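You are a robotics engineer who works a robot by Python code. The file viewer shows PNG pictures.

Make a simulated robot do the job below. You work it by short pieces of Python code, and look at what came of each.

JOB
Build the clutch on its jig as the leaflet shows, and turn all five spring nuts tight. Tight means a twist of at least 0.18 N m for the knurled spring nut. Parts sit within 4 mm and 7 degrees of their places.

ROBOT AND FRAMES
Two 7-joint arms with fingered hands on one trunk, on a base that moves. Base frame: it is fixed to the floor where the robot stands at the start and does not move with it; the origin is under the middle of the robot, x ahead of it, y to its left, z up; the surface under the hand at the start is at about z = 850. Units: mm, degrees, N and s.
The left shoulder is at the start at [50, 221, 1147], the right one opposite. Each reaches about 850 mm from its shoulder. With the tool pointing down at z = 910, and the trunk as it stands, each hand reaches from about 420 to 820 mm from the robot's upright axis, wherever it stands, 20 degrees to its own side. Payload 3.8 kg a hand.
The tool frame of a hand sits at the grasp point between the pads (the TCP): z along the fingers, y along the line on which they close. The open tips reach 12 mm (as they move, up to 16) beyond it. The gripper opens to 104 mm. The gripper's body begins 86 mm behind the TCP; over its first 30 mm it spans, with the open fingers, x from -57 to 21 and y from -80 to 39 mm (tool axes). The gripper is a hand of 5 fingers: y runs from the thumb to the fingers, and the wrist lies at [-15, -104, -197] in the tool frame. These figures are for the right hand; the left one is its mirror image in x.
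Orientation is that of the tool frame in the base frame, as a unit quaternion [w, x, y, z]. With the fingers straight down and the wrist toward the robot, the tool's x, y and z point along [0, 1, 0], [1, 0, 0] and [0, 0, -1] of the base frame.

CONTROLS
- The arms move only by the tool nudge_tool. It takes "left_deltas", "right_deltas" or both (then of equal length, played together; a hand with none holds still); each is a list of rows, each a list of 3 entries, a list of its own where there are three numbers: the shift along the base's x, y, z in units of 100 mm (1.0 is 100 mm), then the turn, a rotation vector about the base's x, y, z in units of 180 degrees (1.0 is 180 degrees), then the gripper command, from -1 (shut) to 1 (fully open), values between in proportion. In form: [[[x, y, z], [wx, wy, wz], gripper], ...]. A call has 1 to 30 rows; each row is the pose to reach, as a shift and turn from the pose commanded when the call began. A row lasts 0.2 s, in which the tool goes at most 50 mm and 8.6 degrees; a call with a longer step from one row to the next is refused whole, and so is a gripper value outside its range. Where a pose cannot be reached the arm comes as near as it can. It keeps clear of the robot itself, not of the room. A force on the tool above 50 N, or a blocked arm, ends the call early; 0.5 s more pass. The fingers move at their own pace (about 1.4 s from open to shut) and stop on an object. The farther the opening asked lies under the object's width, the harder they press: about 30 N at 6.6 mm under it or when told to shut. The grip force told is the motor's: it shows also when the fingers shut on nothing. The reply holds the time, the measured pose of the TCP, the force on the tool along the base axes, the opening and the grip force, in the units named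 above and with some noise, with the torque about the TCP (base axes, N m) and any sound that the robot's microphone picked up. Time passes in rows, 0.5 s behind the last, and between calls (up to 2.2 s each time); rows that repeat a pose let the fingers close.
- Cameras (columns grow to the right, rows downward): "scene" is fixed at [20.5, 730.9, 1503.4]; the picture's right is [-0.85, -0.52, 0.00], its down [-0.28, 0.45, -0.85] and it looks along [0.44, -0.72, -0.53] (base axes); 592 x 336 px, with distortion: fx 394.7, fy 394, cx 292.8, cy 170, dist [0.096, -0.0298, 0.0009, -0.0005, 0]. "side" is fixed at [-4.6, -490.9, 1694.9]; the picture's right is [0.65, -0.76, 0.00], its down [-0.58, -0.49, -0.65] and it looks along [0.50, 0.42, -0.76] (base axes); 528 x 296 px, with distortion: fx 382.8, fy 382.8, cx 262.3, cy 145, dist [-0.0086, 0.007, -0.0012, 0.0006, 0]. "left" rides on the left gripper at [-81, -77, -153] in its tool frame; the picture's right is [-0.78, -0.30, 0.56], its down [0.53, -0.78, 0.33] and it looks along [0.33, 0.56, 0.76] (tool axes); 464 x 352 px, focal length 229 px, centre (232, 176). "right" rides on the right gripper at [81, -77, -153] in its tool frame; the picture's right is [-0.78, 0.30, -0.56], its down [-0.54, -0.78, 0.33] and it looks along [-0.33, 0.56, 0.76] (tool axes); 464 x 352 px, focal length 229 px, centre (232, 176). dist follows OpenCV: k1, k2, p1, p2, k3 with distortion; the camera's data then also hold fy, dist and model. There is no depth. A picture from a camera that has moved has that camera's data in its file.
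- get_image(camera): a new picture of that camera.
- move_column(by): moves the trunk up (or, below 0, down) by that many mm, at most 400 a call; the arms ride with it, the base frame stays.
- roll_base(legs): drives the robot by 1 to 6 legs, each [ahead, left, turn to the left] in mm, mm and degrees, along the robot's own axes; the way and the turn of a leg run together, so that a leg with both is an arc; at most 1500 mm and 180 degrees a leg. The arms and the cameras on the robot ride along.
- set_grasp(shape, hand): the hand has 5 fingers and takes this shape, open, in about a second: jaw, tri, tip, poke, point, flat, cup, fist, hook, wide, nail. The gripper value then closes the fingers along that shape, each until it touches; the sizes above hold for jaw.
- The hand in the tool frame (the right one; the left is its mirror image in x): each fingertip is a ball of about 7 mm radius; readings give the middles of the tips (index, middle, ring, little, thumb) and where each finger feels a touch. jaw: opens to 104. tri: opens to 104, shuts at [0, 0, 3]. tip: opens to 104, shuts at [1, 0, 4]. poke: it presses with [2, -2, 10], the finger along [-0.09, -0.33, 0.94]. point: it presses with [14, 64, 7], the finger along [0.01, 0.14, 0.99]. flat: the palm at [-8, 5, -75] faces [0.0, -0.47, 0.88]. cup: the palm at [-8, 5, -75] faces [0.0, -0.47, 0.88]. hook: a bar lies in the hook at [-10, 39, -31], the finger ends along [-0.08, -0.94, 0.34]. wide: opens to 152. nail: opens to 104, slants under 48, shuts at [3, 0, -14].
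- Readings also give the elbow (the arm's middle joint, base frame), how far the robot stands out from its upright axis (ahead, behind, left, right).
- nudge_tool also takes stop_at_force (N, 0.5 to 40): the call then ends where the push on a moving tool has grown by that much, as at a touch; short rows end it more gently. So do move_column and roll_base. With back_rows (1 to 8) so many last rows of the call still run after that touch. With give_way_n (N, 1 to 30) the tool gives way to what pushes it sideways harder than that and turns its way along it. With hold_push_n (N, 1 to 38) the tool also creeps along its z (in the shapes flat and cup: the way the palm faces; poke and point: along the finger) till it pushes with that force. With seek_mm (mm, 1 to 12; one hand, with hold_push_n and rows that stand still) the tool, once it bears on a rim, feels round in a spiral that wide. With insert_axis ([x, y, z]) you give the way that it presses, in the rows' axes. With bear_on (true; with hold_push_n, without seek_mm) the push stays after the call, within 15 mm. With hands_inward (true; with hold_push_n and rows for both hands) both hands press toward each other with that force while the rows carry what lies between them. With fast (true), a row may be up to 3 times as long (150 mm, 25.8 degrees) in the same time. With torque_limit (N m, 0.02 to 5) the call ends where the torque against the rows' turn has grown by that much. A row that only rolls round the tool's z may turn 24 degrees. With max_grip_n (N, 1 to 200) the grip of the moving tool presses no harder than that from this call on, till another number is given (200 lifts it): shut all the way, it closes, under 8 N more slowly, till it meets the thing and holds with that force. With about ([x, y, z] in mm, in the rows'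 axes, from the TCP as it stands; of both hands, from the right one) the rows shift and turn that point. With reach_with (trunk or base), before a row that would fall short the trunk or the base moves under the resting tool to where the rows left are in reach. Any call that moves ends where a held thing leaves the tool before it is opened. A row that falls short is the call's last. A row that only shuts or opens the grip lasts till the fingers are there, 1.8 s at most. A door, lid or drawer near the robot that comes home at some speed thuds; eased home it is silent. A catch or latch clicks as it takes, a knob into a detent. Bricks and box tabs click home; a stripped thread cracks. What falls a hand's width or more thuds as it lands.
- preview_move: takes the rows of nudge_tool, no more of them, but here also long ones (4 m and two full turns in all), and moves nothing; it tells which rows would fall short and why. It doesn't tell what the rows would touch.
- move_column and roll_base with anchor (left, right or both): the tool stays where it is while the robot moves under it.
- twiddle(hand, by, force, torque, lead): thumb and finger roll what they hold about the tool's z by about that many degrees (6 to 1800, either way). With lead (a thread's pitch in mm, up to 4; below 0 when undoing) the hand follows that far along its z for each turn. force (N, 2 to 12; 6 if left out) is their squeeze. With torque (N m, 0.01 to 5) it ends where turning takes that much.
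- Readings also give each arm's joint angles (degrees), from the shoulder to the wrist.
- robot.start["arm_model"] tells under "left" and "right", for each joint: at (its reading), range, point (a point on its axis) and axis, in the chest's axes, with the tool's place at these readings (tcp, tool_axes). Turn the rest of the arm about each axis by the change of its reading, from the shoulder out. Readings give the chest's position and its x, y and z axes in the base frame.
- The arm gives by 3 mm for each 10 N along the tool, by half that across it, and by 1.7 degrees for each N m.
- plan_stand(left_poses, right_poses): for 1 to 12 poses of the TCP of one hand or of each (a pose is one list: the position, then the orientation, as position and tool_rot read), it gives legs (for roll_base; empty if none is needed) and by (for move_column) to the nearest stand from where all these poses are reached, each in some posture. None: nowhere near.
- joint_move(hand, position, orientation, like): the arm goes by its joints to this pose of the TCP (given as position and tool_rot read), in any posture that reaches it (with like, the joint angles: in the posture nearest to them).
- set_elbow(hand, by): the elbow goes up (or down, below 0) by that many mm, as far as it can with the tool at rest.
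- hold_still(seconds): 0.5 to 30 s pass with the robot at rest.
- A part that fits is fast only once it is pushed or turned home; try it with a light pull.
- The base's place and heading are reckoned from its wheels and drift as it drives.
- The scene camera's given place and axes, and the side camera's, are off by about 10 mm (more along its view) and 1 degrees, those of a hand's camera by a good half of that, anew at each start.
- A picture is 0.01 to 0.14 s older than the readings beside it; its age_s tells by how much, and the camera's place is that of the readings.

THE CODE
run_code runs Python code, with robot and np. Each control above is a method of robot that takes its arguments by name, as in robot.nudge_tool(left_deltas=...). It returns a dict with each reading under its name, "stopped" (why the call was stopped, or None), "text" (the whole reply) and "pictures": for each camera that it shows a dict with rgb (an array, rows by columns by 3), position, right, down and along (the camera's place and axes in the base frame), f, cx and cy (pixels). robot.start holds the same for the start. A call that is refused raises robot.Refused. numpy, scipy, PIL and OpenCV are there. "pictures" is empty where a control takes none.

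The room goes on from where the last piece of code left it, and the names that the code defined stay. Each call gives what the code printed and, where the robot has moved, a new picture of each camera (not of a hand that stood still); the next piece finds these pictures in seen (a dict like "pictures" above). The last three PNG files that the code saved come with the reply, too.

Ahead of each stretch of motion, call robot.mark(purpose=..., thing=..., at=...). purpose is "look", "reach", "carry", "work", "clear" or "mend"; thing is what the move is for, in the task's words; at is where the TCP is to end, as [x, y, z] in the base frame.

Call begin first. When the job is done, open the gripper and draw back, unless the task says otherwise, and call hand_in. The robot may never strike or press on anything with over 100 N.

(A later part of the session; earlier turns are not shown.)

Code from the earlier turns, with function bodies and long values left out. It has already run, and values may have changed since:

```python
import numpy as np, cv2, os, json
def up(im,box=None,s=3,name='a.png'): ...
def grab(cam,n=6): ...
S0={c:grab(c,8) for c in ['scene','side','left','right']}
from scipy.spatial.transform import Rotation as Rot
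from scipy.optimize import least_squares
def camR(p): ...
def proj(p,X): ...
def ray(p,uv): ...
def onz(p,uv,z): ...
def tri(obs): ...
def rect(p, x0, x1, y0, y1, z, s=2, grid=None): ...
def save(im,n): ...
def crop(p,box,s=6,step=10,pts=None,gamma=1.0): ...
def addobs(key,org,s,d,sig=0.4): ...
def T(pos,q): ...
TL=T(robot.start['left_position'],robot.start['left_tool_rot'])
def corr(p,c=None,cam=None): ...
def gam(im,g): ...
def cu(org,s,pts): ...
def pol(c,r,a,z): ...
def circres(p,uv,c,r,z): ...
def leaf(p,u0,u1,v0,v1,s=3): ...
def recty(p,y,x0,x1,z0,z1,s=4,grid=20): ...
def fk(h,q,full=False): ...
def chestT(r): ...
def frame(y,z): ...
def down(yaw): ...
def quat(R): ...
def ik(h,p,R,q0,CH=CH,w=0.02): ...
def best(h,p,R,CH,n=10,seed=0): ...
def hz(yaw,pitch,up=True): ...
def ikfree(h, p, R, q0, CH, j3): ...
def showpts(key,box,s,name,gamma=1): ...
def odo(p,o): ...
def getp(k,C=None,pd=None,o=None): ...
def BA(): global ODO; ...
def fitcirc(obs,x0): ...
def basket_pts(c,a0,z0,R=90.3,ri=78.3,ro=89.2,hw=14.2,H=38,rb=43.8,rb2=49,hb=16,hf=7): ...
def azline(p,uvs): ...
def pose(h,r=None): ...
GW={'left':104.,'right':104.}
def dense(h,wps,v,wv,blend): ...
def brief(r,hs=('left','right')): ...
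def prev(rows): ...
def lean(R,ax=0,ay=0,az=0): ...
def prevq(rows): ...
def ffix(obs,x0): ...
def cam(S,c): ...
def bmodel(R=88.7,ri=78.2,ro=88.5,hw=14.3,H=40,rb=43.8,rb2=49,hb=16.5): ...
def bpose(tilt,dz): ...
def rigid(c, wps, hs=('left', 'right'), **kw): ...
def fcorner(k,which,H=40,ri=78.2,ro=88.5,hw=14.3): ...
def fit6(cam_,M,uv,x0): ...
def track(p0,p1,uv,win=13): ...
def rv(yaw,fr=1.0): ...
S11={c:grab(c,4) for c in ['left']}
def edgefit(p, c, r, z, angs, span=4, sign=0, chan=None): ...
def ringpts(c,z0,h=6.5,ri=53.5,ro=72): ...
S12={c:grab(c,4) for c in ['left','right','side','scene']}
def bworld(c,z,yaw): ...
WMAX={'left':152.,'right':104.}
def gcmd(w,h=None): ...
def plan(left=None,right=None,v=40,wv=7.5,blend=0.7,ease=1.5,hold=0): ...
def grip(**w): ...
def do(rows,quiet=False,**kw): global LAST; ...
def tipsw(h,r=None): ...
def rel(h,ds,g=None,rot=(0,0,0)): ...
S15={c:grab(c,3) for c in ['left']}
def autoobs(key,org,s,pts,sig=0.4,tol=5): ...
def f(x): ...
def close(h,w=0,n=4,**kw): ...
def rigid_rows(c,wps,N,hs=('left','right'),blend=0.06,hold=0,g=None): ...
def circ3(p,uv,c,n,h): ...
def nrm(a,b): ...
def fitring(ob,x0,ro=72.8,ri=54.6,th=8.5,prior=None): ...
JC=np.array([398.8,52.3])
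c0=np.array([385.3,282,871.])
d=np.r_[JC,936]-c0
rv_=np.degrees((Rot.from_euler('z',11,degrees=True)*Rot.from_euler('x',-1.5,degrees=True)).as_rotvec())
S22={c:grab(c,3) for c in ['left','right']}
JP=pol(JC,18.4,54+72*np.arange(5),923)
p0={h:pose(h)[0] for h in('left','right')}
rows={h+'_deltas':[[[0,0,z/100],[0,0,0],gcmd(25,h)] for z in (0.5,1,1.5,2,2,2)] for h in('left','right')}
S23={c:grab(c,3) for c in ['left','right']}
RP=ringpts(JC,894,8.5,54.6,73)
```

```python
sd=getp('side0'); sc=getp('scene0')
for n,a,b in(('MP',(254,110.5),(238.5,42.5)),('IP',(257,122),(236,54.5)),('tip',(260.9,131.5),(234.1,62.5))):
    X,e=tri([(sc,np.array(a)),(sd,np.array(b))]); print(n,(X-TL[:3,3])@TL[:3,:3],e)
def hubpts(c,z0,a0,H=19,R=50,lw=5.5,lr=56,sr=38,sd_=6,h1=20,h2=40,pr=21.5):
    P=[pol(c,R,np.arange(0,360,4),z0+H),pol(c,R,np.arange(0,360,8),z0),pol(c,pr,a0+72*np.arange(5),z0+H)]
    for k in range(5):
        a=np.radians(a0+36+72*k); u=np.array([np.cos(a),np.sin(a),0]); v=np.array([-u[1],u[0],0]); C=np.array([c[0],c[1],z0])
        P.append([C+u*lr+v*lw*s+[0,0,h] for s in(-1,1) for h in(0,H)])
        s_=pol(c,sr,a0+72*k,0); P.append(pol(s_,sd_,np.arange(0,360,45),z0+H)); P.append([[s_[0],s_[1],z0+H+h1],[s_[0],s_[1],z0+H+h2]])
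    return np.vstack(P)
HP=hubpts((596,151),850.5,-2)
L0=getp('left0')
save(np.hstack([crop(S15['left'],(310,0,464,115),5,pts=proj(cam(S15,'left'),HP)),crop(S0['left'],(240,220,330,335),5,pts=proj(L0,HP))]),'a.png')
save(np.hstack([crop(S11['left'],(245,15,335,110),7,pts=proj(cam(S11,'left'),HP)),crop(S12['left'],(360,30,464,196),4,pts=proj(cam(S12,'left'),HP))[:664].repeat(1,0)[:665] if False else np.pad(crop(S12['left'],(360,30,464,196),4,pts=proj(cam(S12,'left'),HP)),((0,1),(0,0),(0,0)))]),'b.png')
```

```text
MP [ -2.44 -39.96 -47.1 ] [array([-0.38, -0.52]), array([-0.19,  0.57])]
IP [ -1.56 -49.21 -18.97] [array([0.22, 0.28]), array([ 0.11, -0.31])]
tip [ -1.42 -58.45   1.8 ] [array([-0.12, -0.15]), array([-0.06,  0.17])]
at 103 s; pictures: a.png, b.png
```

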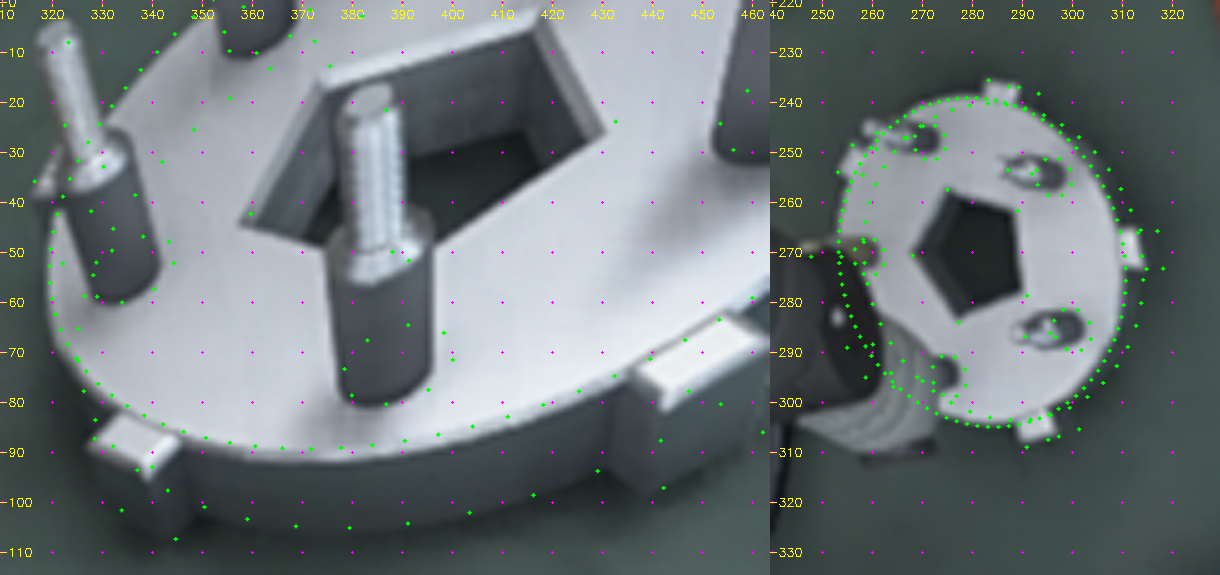

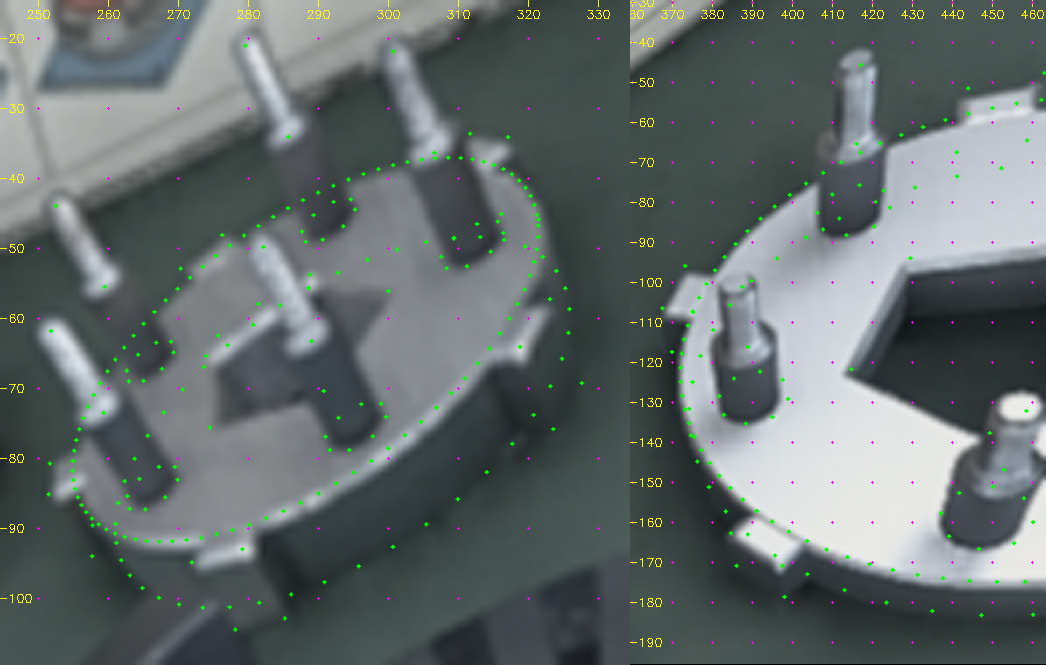

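```python
HC=np.array([595.3,151.3])
pL,RL=pose('left'); pR,RRr=pose('right')
rows=plan(left=[(pL+[0,3,45],None,25,25),((480,160,985),down(-40),60),((590,151,940),down(-2),104)],right=[(pR+[0,-3,45],None,25,25),((410,-120,1000),down(85),25)],blend=0.5)
prevq(rows)
robot.mark(purpose="reach",thing="clutch hub",at=[593,151,862])
r=do(rows)
LAST=robot.set_grasp(shape='wide',hand='left'); WMAX['left']=152.; GW['left']=152
r=do(plan(left=[((592,151,915),down(-2),124)],v=12,hold=1)); print(r['left_fingertips'])
S24={c:grab(c,4) for c in ['left','right','side']}
HP=hubpts(HC,850.5,-2,H=18,lw=5,lr=55,sr=37.5,sd_=5.3,h2=41,pr=22.5)
save(crop(S24['left'],(190,110,360,320),6,pts=proj(cam(S24,'left'),HP)),'a.png')
save(crop(S24['right'],(130,40,290,200),6,pts=proj(cam(S24,'right'),np.vstack([ringpts(JC,896,8.5,54.6,73)[:120],JP,bworld(JC,886,-17.7)[216:]])),gamma=0.8),'b.png')
```

```text
[14, 14] ['every row is in reach']
t 106.4 stopped: None
  left [589.8 151.5 939.5] z [ 0.    0.01 -1.  ] y [ 1.   -0.04 -0.  ] F [1.1, -0.3, -1.2] M [0.01, 0.02, -0.01] w 96.6 gf 0.0 q [ 108   31 -108   72   75  -53   47]
  right [ 409.6 -119.6 1000.5] z [ 0. -0. -1.] y [ 0.09  1.   -0.  ] F [-0.2, 0.6, -0.8] M [0.02, 0.0, 0.04] w 24.8 gf 0.1 q [ 93  50 -75  94 112 -73 -43]
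  > left joints allow a turn about the tool's z of: [70.0, -70.0]
  > right joints allow a turn about the tool's z of: [220.0, -120.0]
t 108.8 stopped: None
  left [589.4 152.6 914.9] z [-0.  0. -1.] y [ 1.   -0.03 -0.  ] F [0.2, 0.4, 0.6] M [-0.02, 0.0, 0.0] w 124.3 gf 0.0 q [ 105   31 -108   72   73  -51   49]
  > left joints allow a turn about the tool's z of: [70.0, -70.0]
[[-6.2, 67.7, -2.2], [11.1, 69.0, -2.1], [26.2, 69.6, -6.5], [42.1, 66.9, -25.8], [0.0, -68.3, -3.6]]
at 109 s; pictures: scene, right, left, side, a.png, b.png
```

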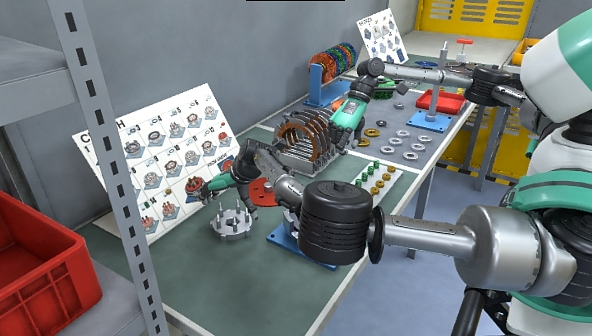

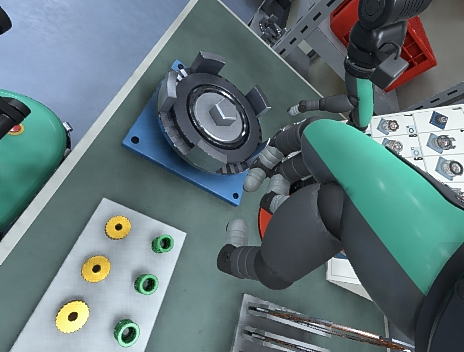

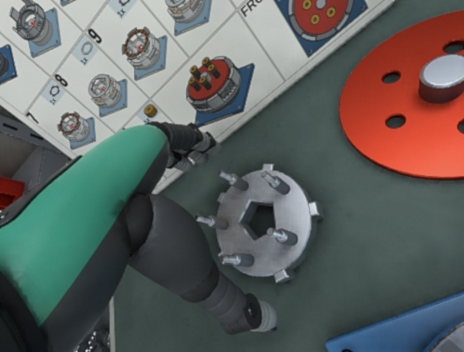

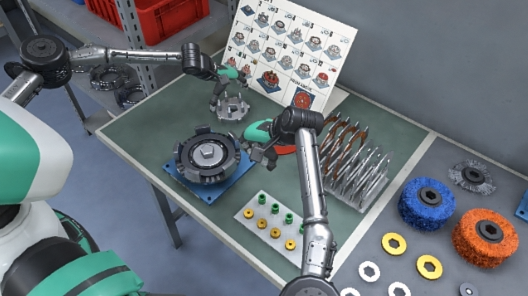

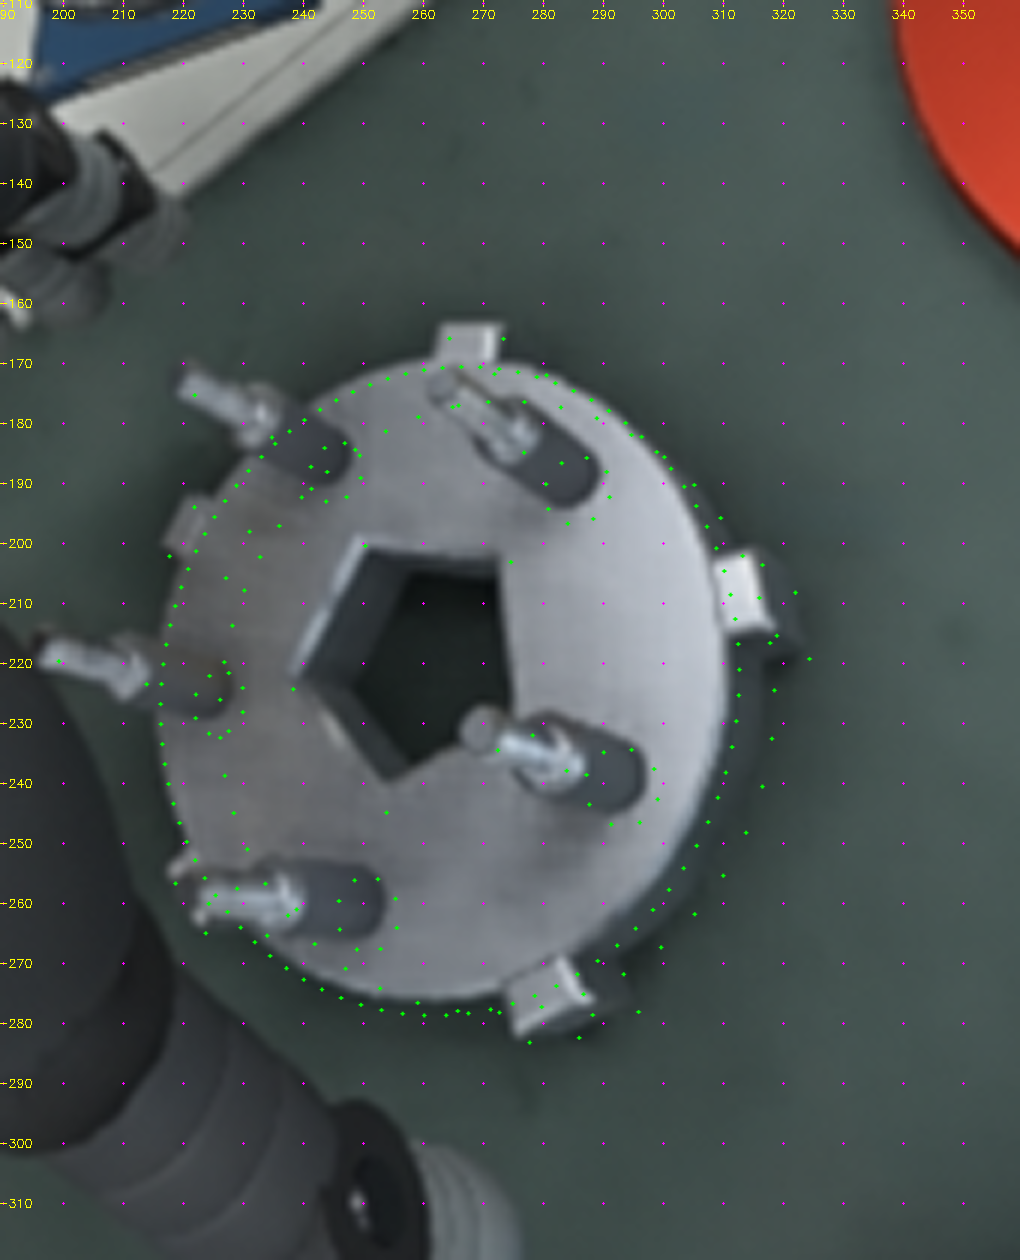

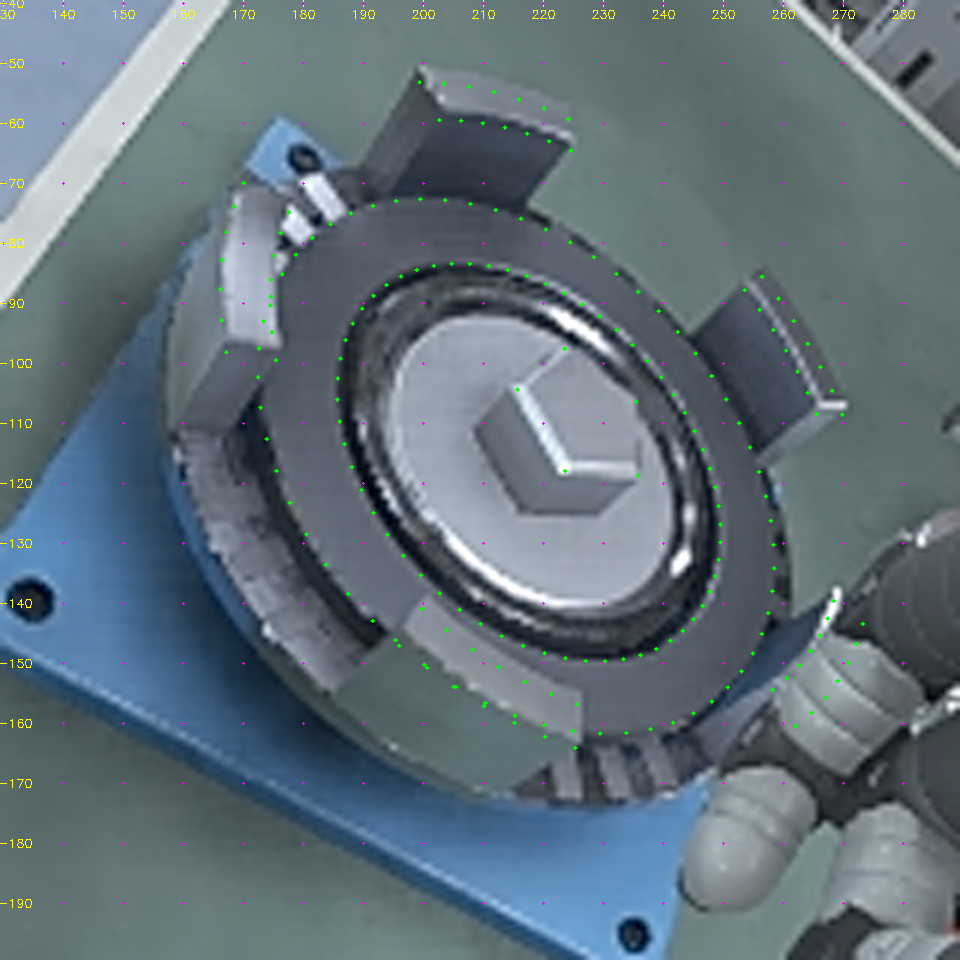

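```python
L24=cam(S24,'left'); o=(190,110)
ob=[(L24,o,6,dict(tip={0:(190,383),4:(440,385),3:(482,730),2:(213,900),1:(52,655)},pent={0:(363,541),4:(500,552),2:(388,783),1:(291,678)},lug={(4,-1):(503,324),(4,1):(438,324),(3,-1):(773,628),(3,1):(753,550),(2,-1):(517,1037),(2,1):(592,999)})),
 (cam(S15,'left'),(310,0),5,dict(tip={2:(58,35),3:(367,98)},pent={1:(318,80),2:(238,226),4:(606,133),0:(538,20)},lug={})),
 (cam(S11,'left'),(245,15),7,dict(tip={2:(52,330),1:(62,203),0:(247,42),4:(396,50),3:(262,246)},pent={},lug={}))]
def hubfeat(x,kind,k):
    cx,cy,a0,H,sr,h2,pr,lr,lw=x
    if kind=='tip': return pol((cx,cy),sr,a0+72*k,850.5+H+h2)
    if kind=='pent': return pol((cx,cy),pr,a0+72*k,850.5+H)
    a=np.radians(a0+36+72*k[0]); return np.array([cx+lr*np.cos(a)-k[1]*lw*np.sin(a),cy+lr*np.sin(a)+k[1]*lw*np.cos(a),850.5+H])
def f(x):
    r=[]
    for i,(p,org,s_,D) in enumerate(ob):
        off=np.r_[x[9+2*(i-1):11+2*(i-1)],0] if i else np.zeros(3)
        for kind,d in D.items():
            for k,uv in d.items(): r.append(proj(p,hubfeat(x[:9],kind,k)+off)-cu(org,s_,uv))
    return np.r_[np.ravel(r),x[9:]/1.5]
s=least_squares(f,[596,151,-2,18,37.5,41,22.5,55,5,0,0,0,0]); print(s.x,np.round(s.fun,1)); HX=s.x
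HC=HX[:2]; print(circres(L24,cu(o,6,[(155,720),(230,520),(450,359),(620,410),(727,680),(640,895),(430,999),(270,940)]),HC,0,850.5+HX[3]))
```

```text
[602.   152.26 -15.19  15.94  28.91  32.03  15.59  56.14   5.75   6.61   4.34   7.6    3.42] [ 13.1   5.    2.   15.2  -9.6  -0.3  -0.1 -19.5  14.2 -11.4   3.5   0.6  -4.    4.9  -4.4  -9.6   4.3  -8.    9.4   0.3  10.2  -2.2  -3.   11.6   1.   10.7 -15.1  -3.  -15.6   1.6  32.7  19.   36.9
 -31.3 -21.7  19.9   9.9   1.1 -35.1 -15.2 -49.4  11.7   6.3  -5.2   9.7  -2.5   4.7   5.6  -5.8  10.2  -4.2   2.4   4.4   2.9   5.1   2.3]
[49.95 41.77 47.29 50.04 52.37 53.7  53.78 51.87]
at 109 s; pictures: none, as the robot has not moved
```

```python
x0=np.array([596,151.5,-2,18,37.5,41,22.5,55,5.])
def relabel(p,org,s_,D):
    out={}
    for kind,d in D.items():
        keys=[(k,s) for k in range(5) for s in(-1,1)] if kind=='lug' else list(range(5))
        P=proj(p,np.array([hubfeat(x0,kind,k) for k in keys])); out[kind]={}
        for uv in d.values():
            e=np.linalg.norm(P-cu(org,s_,uv),axis=1); out[kind][keys[int(np.argmin(e))]]=uv
    return out
ob=[(p,org,s_,relabel(p,org,s_,D)) for p,org,s_,D in ob]
s=least_squares(f,list(x0)+[0,0,0,0]); print(s.x,np.round(s.fun,1)); HX=s.x
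HC=HX[:2]; print(circres(L24,cu(o,6,[(155,720),(230,520),(450,359),(620,410),(727,680),(640,895),(430,999),(270,940)]),HC,0,850.5+HX[3]))
```

```text
[598.11 152.06  -1.81  15.68  37.82  43.02  21.86  56.03   5.98   0.2   -0.87  -0.79  -0.82] [-0.9 -0.   1.1  0.8  0.6  0.3 -2.4 -2.1 -0.4 -1.1 -0.  -0.1  0.3  0.6 -0.7  2.   0.5  0.   0.   0.6  0.3  0.6  0.2 -0.   0.6 -0.8  0.6 -0.7  0.5  0.1  0.4  0.6  0.9  0.9  0.1 -0.2  0.5 -0.1 -1.1
  0.4 -0.7 -1.5  0.2 -0.5 -0.7  0.  -0.3  0.2 -0.5 -0.2  0.3 -0.5  0.1 -0.6 -0.5 -0.5]
[51.33 45.48 50.41 50.93 49.88 49.89 50.23 49.82]
at 109 s; pictures: none, as the robot has not moved
```

```python
gp=np.array([593.3,152.3,862]); Rh=lean(down(-1.8),2); print(Rh[:,1])
robot.mark(purpose="reach",thing="clutch hub",at=[float(v) for v in gp])
if Rh[2,1]<0: Rh=lean(down(-1.8),-2)
r=do(plan(left=[(gp+[0,0,25],Rh,124),(gp,Rh,122)],v=16,hold=1)); print(tipsw('left'))
r=close('left',94,6); print(tipsw('left'),r['left_fingertips'])
```

```text
[ 1.   -0.03 -0.03]
t 110.5 stopped: None
  left [594.2 151.4 862.4] z [ 0.03 -0.   -1.  ] y [ 1.   -0.03  0.03] F [0.0, 0.1, -0.3] M [0.0, -0.01, 0.03] w 123.2 gf 0.2 q [ 102   30 -111   71   67  -44   54]
  > left joints allow a turn about the tool's z of: [60.0, -70.0]
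[[661.75 144.21 868.32]
 [662.6  160.58 867.09]
 [663.99 176.56 870.08]
 [660.55 192.61 888.93]
 [526.12 152.92 863.99]]
t 112.5 stopped: None
  left [593.3 151.7 863.7] z [ 0.03 -0.   -1.  ] y [ 1.   -0.03  0.03] F [-1.0, 0.2, 3.0] M [0.02, 0.2, 0.01] w 103.5 gf 30.0 q [ 102   30 -111   71   68  -45   54]
  > left_mean force: [-1.36, -0.37, 2.24]
  > left_touch: [[-5.9, 54.4, -2.4], [11.6, 54.1, 3.2], [30.2, 52.7, -1.2], -, [-1.6, -50.8, -5.7]]
  > right_mean force: [-0.01, -0.04, -0.12]
  > left joints allow a turn about the tool's z of: [60.0, -70.0]
[[652.42 144.49 863.5 ]
 [652.2  160.2  861.56]
 [649.32 175.41 865.16]
 [647.26 192.71 881.48]
 [535.74 154.25 859.85]] [[-5.2, 59.3, 1.8], [10.5, 58.5, 3.7], [25.6, 55.2, 0.0], [42.8, 53.0, -16.4], [0.6, -57.7, 2.3]]
at 113 s; pictures: scene, left, side
```

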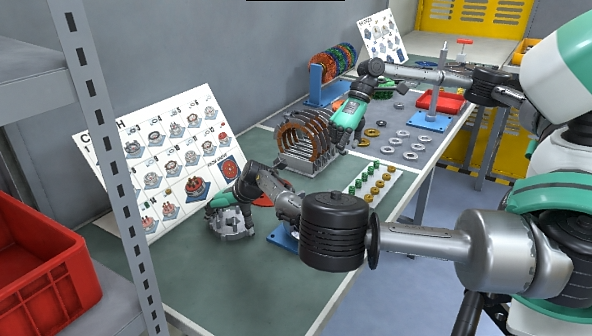

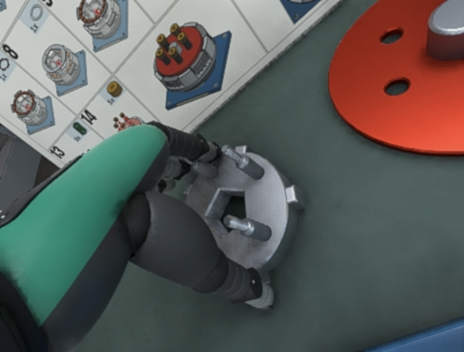

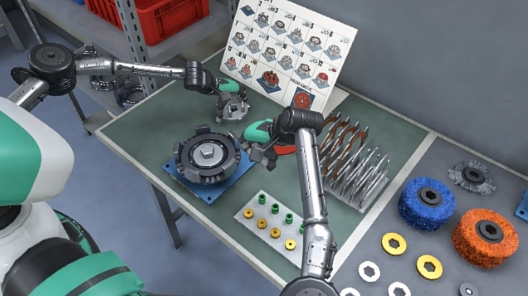

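```python
S25={c:grab(c,3) for c in ['left']}
GH=pose('left')
robot.mark(purpose="carry",thing="clutch hub",at=[394,54,916])
r=do(rel('left',[(0,0,z) for z in (2,6,12,16,18,18,18,18)])); print(r['left_fingertips'])
S26={c:grab(c,3) for c in ['left']}
save(np.hstack([crop(S25['left'],(170,120,320,320),4),crop(S26['left'],(170,120,320,320),4)]),'a.png')
```

```text
t 114.4 stopped: stopped in row 8 (left hand): the held thing left the tool; the commanded pose is now the measured one
  left [595.6 150.9 882.1] z [ 0.04 -0.   -1.  ] y [ 1.   -0.03  0.04] F [0.3, 0.1, -0.3] M [0.0, 0.0, 0.03] w 90.6 gf 0.1 q [ 103   31 -110   72   68  -46   53]
  > left_mean force: [3.41, -0.94, 1.62]
  > left_touch: [-, -, -, -, [0.3, -54.0, 10.3]]
  > right_mean force: [-0.01, -0.51, 0.61]
  > left joints allow a turn about the tool's z of: [70.0, -70.0]
  > stopped in row 8 (left hand): the held thing left the tool; the commanded pose is now the measured one
[[-5.9, 53.9, 3.4], [10.1, 51.9, 3.1], [27.6, 51.2, 0.7], [43.0, 49.4, -15.3], [0.1, -54.4, 2.9]]
at 114 s; pictures: scene, left, side, a.png
```

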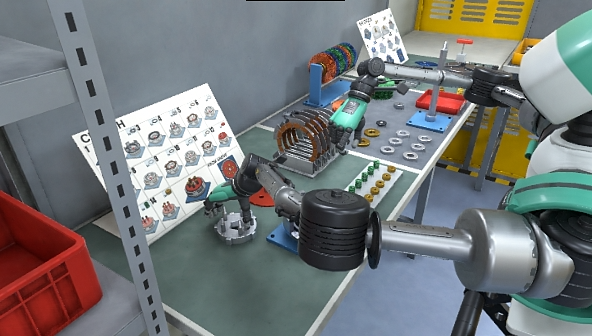

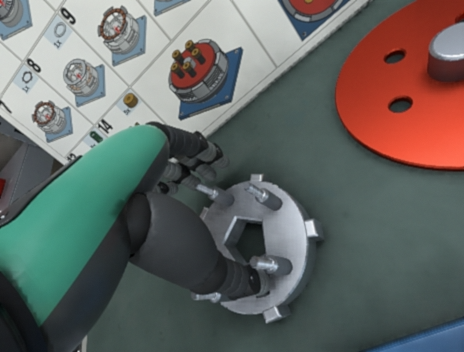

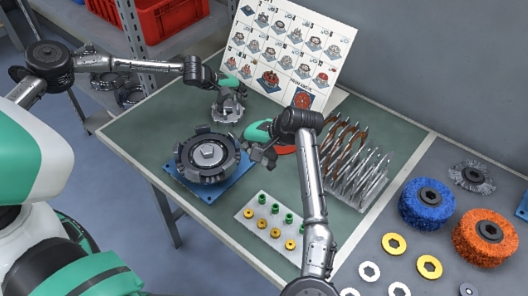

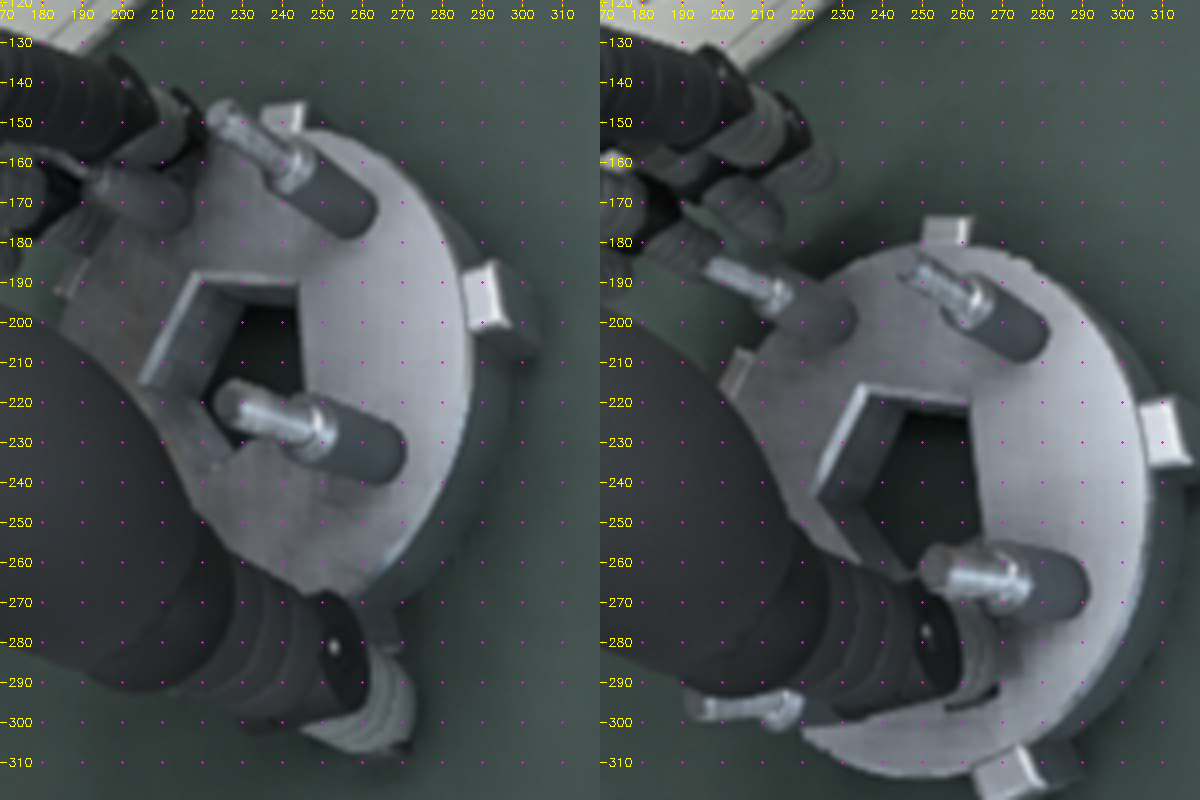

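```python
L26=cam(S26,'left'); o=(170,120)
obs=dict(tip=[(712,266),(913,268),(937,568),(703,707)],pent=[(860,384),(968,403),(815,490)],lug=[(923,218),(970,218),(1170,402),(1192,462),(1040,783)])
def hubfit(p,org,s_,D,x0,free=(0,1,2)):
    x0=np.array(x0,float); lab=[]
    for kind,L in D.items():
        keys=[(k,s) for k in range(5) for s in(-1,1)] if kind=='lug' else list(range(5))
        P=proj(p,np.array([hubfeat(x0,kind,k) for k in keys]))
        for uv in cu(org,s_,L): lab.append((kind,keys[int(np.argmin(np.linalg.norm(P-uv,axis=1)))],uv))
    def f(v):
        x=x0.copy(); x[list(free)]=v; return np.ravel([proj(p,hubfeat(x,k,i))-uv for k,i,uv in lab])
    s=least_squares(f,x0[list(free)],loss='soft_l1'); return s.x,np.round(s.fun,1)
obs={k:[(a-600,b) for a,b in v] for k,v in obs.items()}
x,res=hubfit(L26,o,4,obs,[576,150,-3,17,37.8,41.7,21.9,56,6]); print(x,res); HC=x[:2]; HA=x[2]
def hubgrips(c,a,ztop):
    RLh=lean(down(a),0,0); 
    Rl=Rot.from_rotvec(np.radians(-27)*RLh[:,1]).as_matrix()@RLh; Rr=Rot.from_rotvec(np.radians(27)*RLh[:,1]).as_matrix()@RLh
    return (pol(c,37.8,a+72,ztop+11)-Rl@[0,0,3.3],Rl),(pol(c,37.8,a-72,ztop+11)-Rr@[0,0,3.3],Rr)
(gl,Rl),(gr,Rr)=hubgrips(HC,HA,867.5); print(gl,Rl[:,2],gr,Rr[:,2])
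(gl2,Rl2),(gr2,Rr2)=hubgrips(JC,-18,921.5)
prevq(plan(left=[(pose('left')[0]+[0,0,60],),(gl+[0,20,60],Rl),(gl,),(gl+[0,0,90],),(gl2+[0,0,40],Rl2),(gl2,)],right=[((470,0,1010),Rr),(gr+[0,-20,60],Rr),(gr,),(gr+[0,0,90],),(gr2+[0,0,40],Rr2),(gr2,)],v=50,wv=8.5,ease=0.1))
```

```text
[579.96 155.97  -0.4 ] [ -0.2  -0.7  -0.3   0.3   0.2   0.5  -0.5  -2.3   0.4   0.4   0.3  -0.9  -2.1   2.    0.1  -0.7 -11.6  -0.7   1.2  -2.   -0.5   0.9   0.7   1.6]
[591.91 193.34 881.44] [-0.   -0.45 -0.89] [591.38 118.44 881.44] [ 0.    0.45 -0.89]
[23, 23] ['every row is in reach']
at 114 s; pictures: scene, side
```

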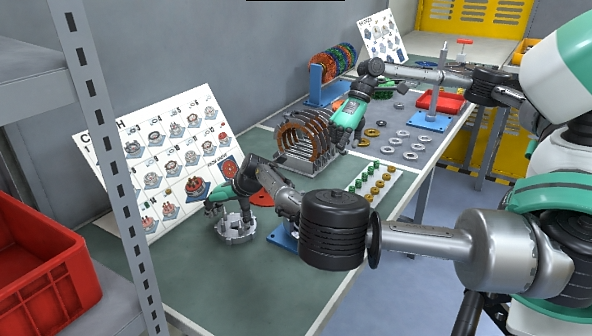

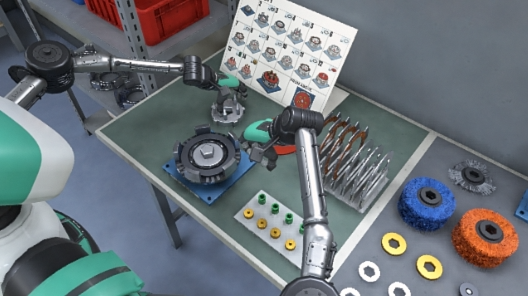

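```python
robot.mark(purpose="mend",thing="clutch hub",at=[float(v) for v in gl])
p,R=pose('left')
r=do(plan(left=[(p+[0,0,45],None,100,25),(gl+[0,15,75],Rl,100)],blend=0.4),quiet=True)
LAST=robot.set_grasp(shape='tip',hand='left'); WMAX['left']=104.; GW['left']=104
LAST=robot.set_grasp(shape='tip',hand='right'); GW['right']=104
r=do(plan(left=[(gl+[0,3,48],Rl,36)],right=[((490,20,990),Rr,36),(gr+[0,-3,48],Rr,36)],hold=1))
S27={c:grab(c,3) for c in ['left','right']}
def HPm(c,a,z0=850.5): return hubpts(c,z0,a,H=17,lw=6,lr=56,sr=37.8,sd_=5.3,h2=41.7,pr=21.9)
save(np.hstack([crop(S27['left'],(140,130,310,330),4,pts=proj(cam(S27,'left'),HPm(HC,HA))),crop(S27['right'],(154,130,324,330),4,pts=proj(cam(S27,'right'),HPm(HC,HA)))]),'a.png')
print(tipsw('left')[[0,4]],tipsw('right')[[0,4]])
```

```text
t 122.5 stopped: None
  left [594.  196.3 929.9] z [-0.   -0.45 -0.89] y [ 1. -0.  0.] F [0.2, 0.2, -0.3] M [0.0, 0.04, 0.01] w 36.3 gf 0.1 q [ 97  45 -96  70  99 -39  30]
  right [591.  116.5 929.4] z [-0.    0.46 -0.89] y [ 1.   -0.   -0.01] F [-0.4, 0.0, -0.2] M [-0.03, 0.0, -0.02] w 35.8 gf 0.0 q [ 92   3 -87  51  67 -46  64]
  > left joints allow a turn about the tool's z of: [50.0, -80.0]
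  > right joints allow a turn about the tool's z of: [30.0, -30.0]
[[619.   195.16 926.2 ]
 [568.4  195.56 927.48]] [[615.99 118.15 925.89]
 [565.39 117.81 926.68]]
at 123 s; pictures: scene, right, left, side, a.png
```

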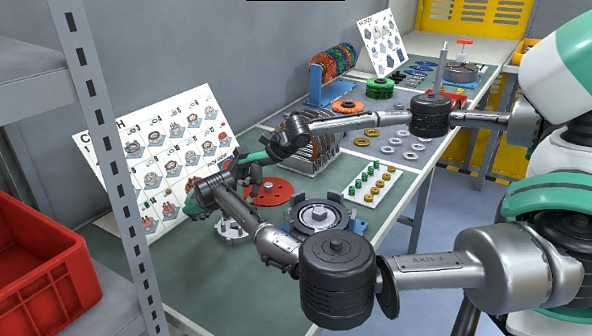

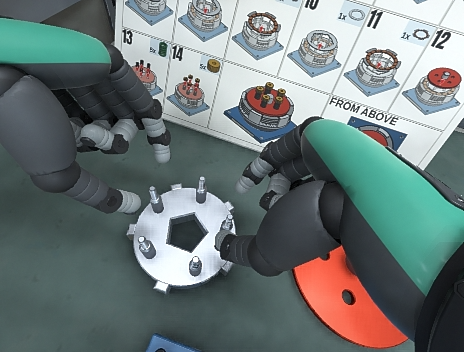

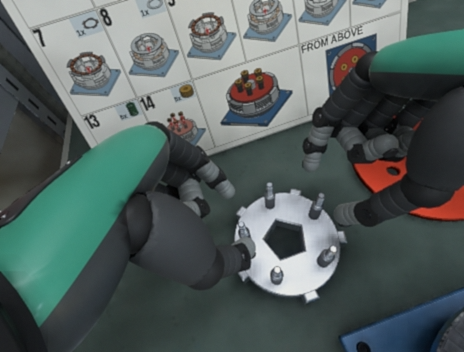

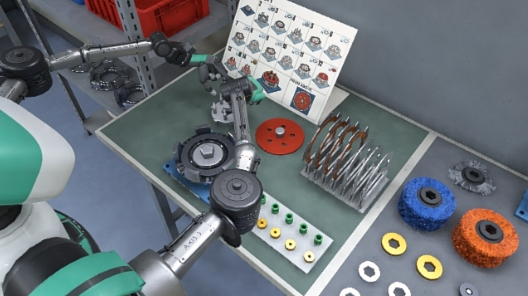

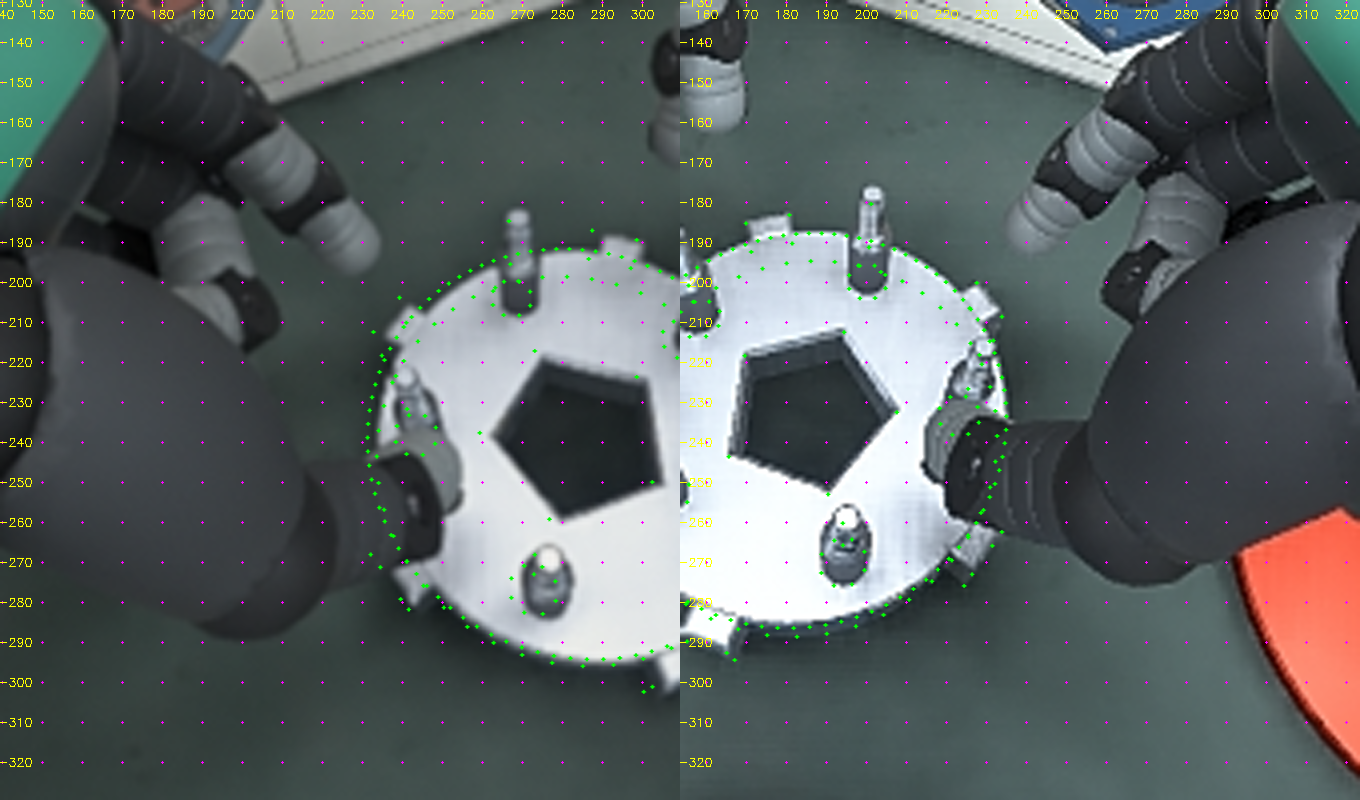

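```python
X0=[*HC,HA,17,37.8,41.7,21.9,56,6]
xl,res=hubfit(cam(S27,'left'),(140,130),4,dict(tip=[(517,216),(405,376),(549,559)],pent=[(542,356),(648,379),(665,486),(562,521),(491,436)]),X0); print(xl,res)
xr,res=hubfit(cam(S27,'right'),(154,130),4,dict(tip=[(193,193),(305,347),(167,517)],pent=[(64,355),(164,328),(219,409),(149,491),(48,456)]),X0); print(xr,res)
tl=tipsw('left'); tr=tipsw('right')
dl=pol(xl,37.8,xl[2]+72,879)-(tl[0]+tl[4])/2; dr=pol(xr,37.8,xr[2]-72,879)-(tr[0]+tr[4])/2; print(dl,dr)
robot.mark(purpose="reach",thing="clutch hub",at=[float(v) for v in gl])
pL,_=pose('left'); pR,_=pose('right')
r=do(plan(left=[(pL+dl*[1,1,0.3],Rl,32),(pL+dl,Rl,30)],right=[(pR+dr*[1,1,0.3],Rr,32),(pR+dr,Rr,30)],v=15,hold=1))
S28={c:grab(c,3) for c in ['left','right']}
save(np.hstack([crop(S28['left'],(180,140,350,340),4,pts=proj(cam(S28,'left'),HPm(xl,xl[2]))),crop(S28['right'],(114,140,284,340),4,pts=proj(cam(S28,'right'),HPm(xr,xr[2])))]),'a.png')
tl=tipsw('left'); tr=tipsw('right'); print(tl[[0,4]],pol(xl,37.8,xl[2]+72,879),tr[[0,4]],pol(xr,37.8,xr[2]-72,879))
```

```text
[578.5  153.83  -0.18] [ 0.5  1.7  0.5  0.7 -0.  -0.2  0.5 -0.8 -0.3 -0.1 -0.4 -0.5 -0.4  0.2 -0.3 -0.2]
[580.85 155.86   0.43] [-0.7  1.7 -1.1  0.4  0.1  0.2  0.3 -0.5  0.1  0.2 -0.2 -0.3  0.5 -0.2  0.8 -0.5]
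[ -3.4   -5.62 -47.84] [  2.11   2.01 -47.28]
t 123.9 stopped: None
  left [588.4 190.4 880.9] z [-0.01 -0.45 -0.89] y [ 1.   -0.01 -0.  ] F [0.5, -0.8, -0.4] M [0.02, 0.01, 0.03] w 32.6 gf 0.0 q [ 92  44 -96  69  98 -35  29]
  right [591.6 117.  882.6] z [ 0.01  0.45 -0.89] y [ 1.   -0.01  0.  ] F [-0.1, -0.2, -0.5] M [0.01, -0.02, -0.02] w 30.4 gf 0.0 q [ 87   1 -88  47  64 -41  64]
  > left_touch: [-, -, -, -, [5.0, -25.6, 10.8]]
  > left joints allow a turn about the tool's z of: [50.0, -80.0]
  > right joints allow a turn about the tool's z of: [30.0, -20.0]
[[610.37 188.13 877.07]
 [565.18 189.38 878.45]] [590.3  189.74 879.  ] [[614.14 118.56 879.14]
 [568.43 118.39 880.04]] [592.8  119.99 879.  ]
at 124 s; pictures: scene, right, left, side, a.png
```

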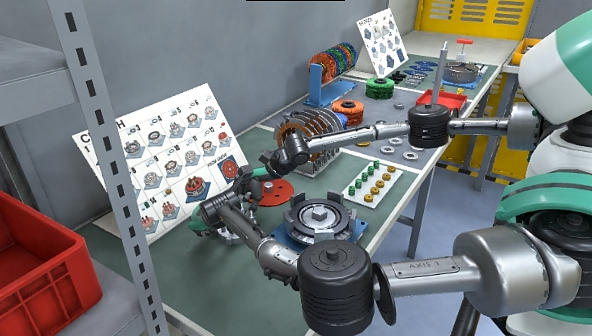

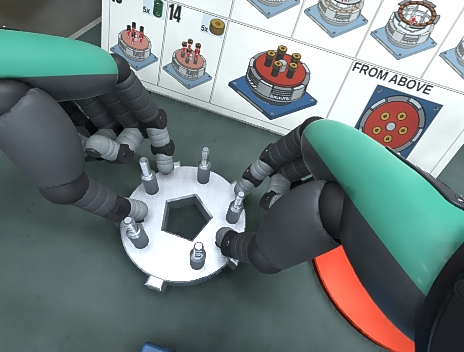

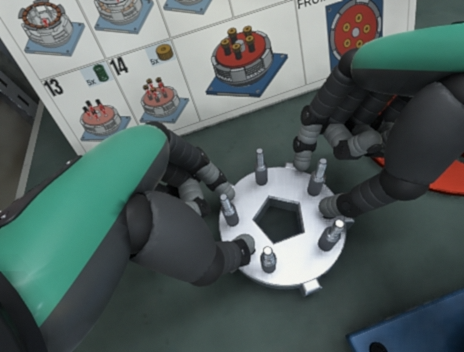

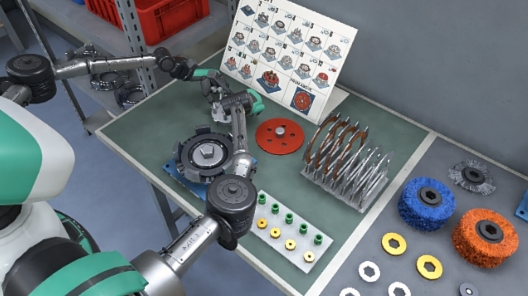

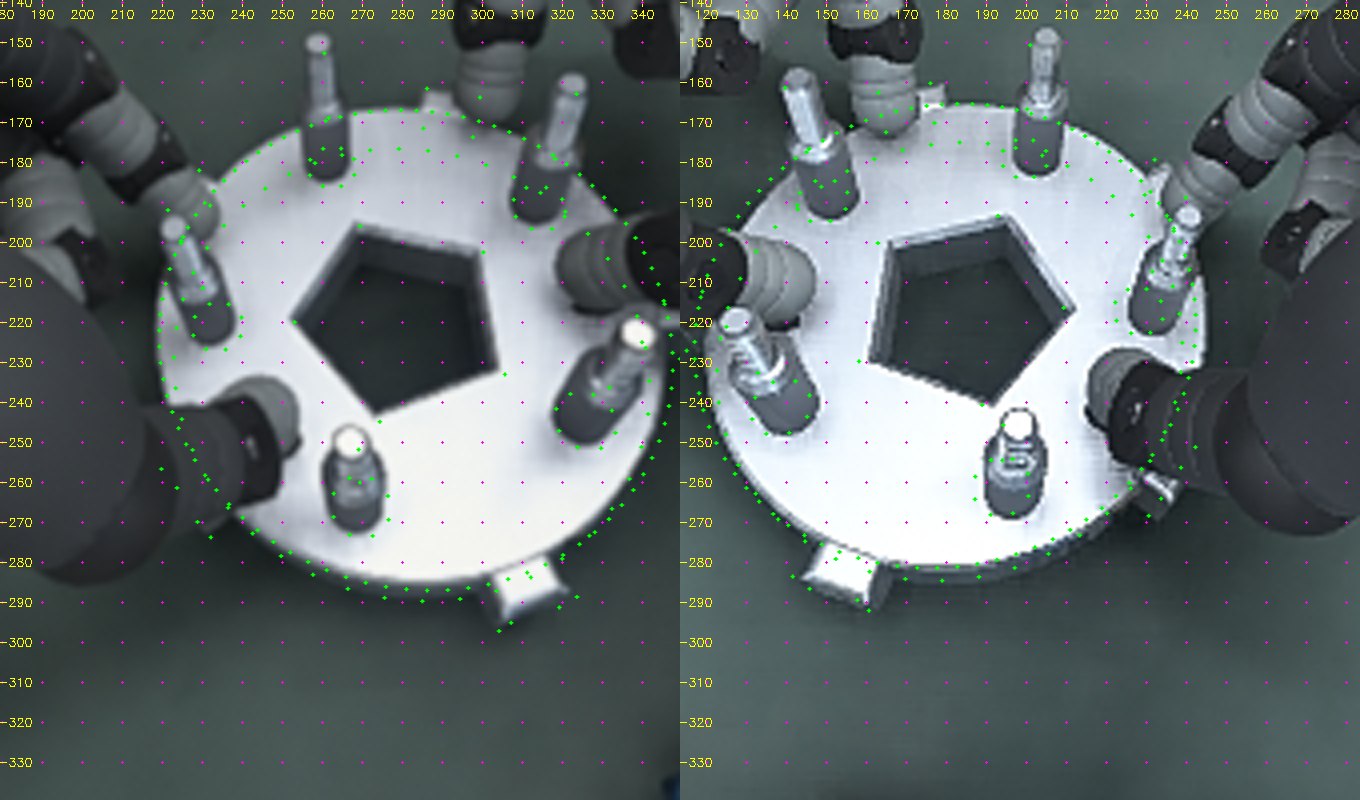

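```python
dl=np.array([2.2,0.9,2.5]); dr=np.array([1.4,1.4,1.0])
rows={h+'_deltas':[[(d/100).tolist(),[0,0,0],gcmd(w,h)] for w in (24,20,0,0,0,0,0)] for h,d in(('left',dl),('right',dr))}
r=do(rows); print(tipsw('left')[[0,4]],tipsw('right')[[0,4]],r['left_fingertips'][0],r['left_fingertips'][4],r['right_fingertips'][0],r['right_fingertips'][4])
```

```text
t 126.1 stopped: None
  left [592.  189.1 885.4] z [-0.01 -0.45 -0.89] y [ 1.   -0.01 -0.  ] F [0.3, -4.1, 0.3] M [-0.03, -0.01, -0.03] w 8.3 gf 0.1 q [ 92  44 -95  68  98 -35  28]
  right [593.9 123.7 883.1] z [ 0.01  0.46 -0.89] y [ 1.   -0.01  0.01] F [0.1, 4.7, -0.9] M [0.02, -0.03, -0.02] w 13.4 gf 30.5 q [ 87   0 -88  46  65 -41  63]
  > left_mean force: [-0.36, -4.53, 0.01]
  > left_touch: [[1.7, 7.4, 1.2], -, -, -, -]
  > right_mean force: [0.3, 3.79, 0.18]
  > right_touch: [[0.7, 5.0, 1.9], -, -, -, [1.2, -6.1, 1.5]]
  > left joints allow a turn about the tool's z of: [50.0, -80.0]
  > right joints allow a turn about the tool's z of: [30.0, -20.0]
[[603.57 186.4  882.1 ]
 [582.29 188.   883.44]] [[602.92 126.34 882.28]
 [584.02 126.14 882.12]] [-0.8, 11.6, 4.1] [-0.2, -9.7, 2.3] [2.0, 9.0, 2.0] [1.7, -9.9, 1.9]
at 126 s; pictures: scene, right, left, side
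```

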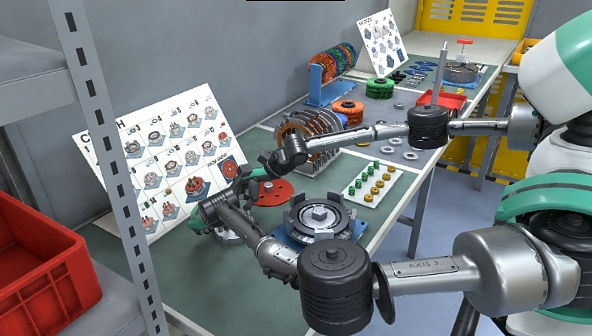

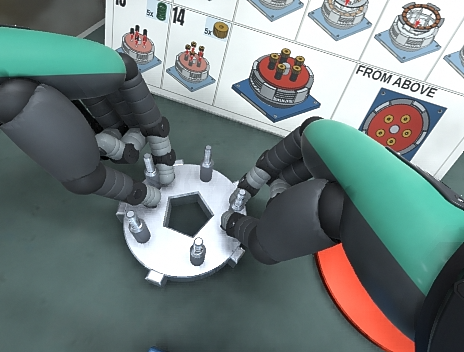

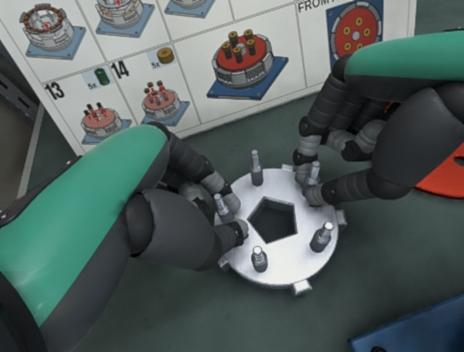

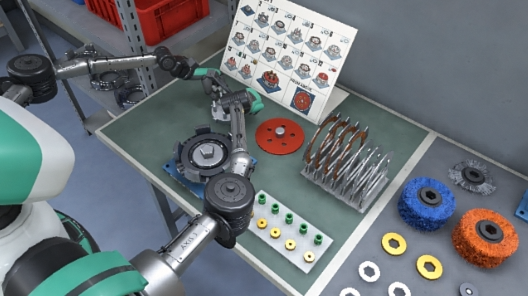

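```python
S29={c:grab(c,4) for c in ['left','right']}
pts=np.vstack([tipsw('left')[[0,4]],tipsw('right')[[0,4]]])
save(crop(S29['left'],(180,120,360,310),7,pts=proj(cam(S29,'left'),np.vstack([HPm(xl,xl[2]),pts]))),'a.png')
save(crop(S29['right'],(104,120,284,310),7,pts=proj(cam(S29,'right'),np.vstack([HPm(xr,xr[2]),pts]))),'b.png')
```

```text
at 126 s; pictures: a.png, b.png
```

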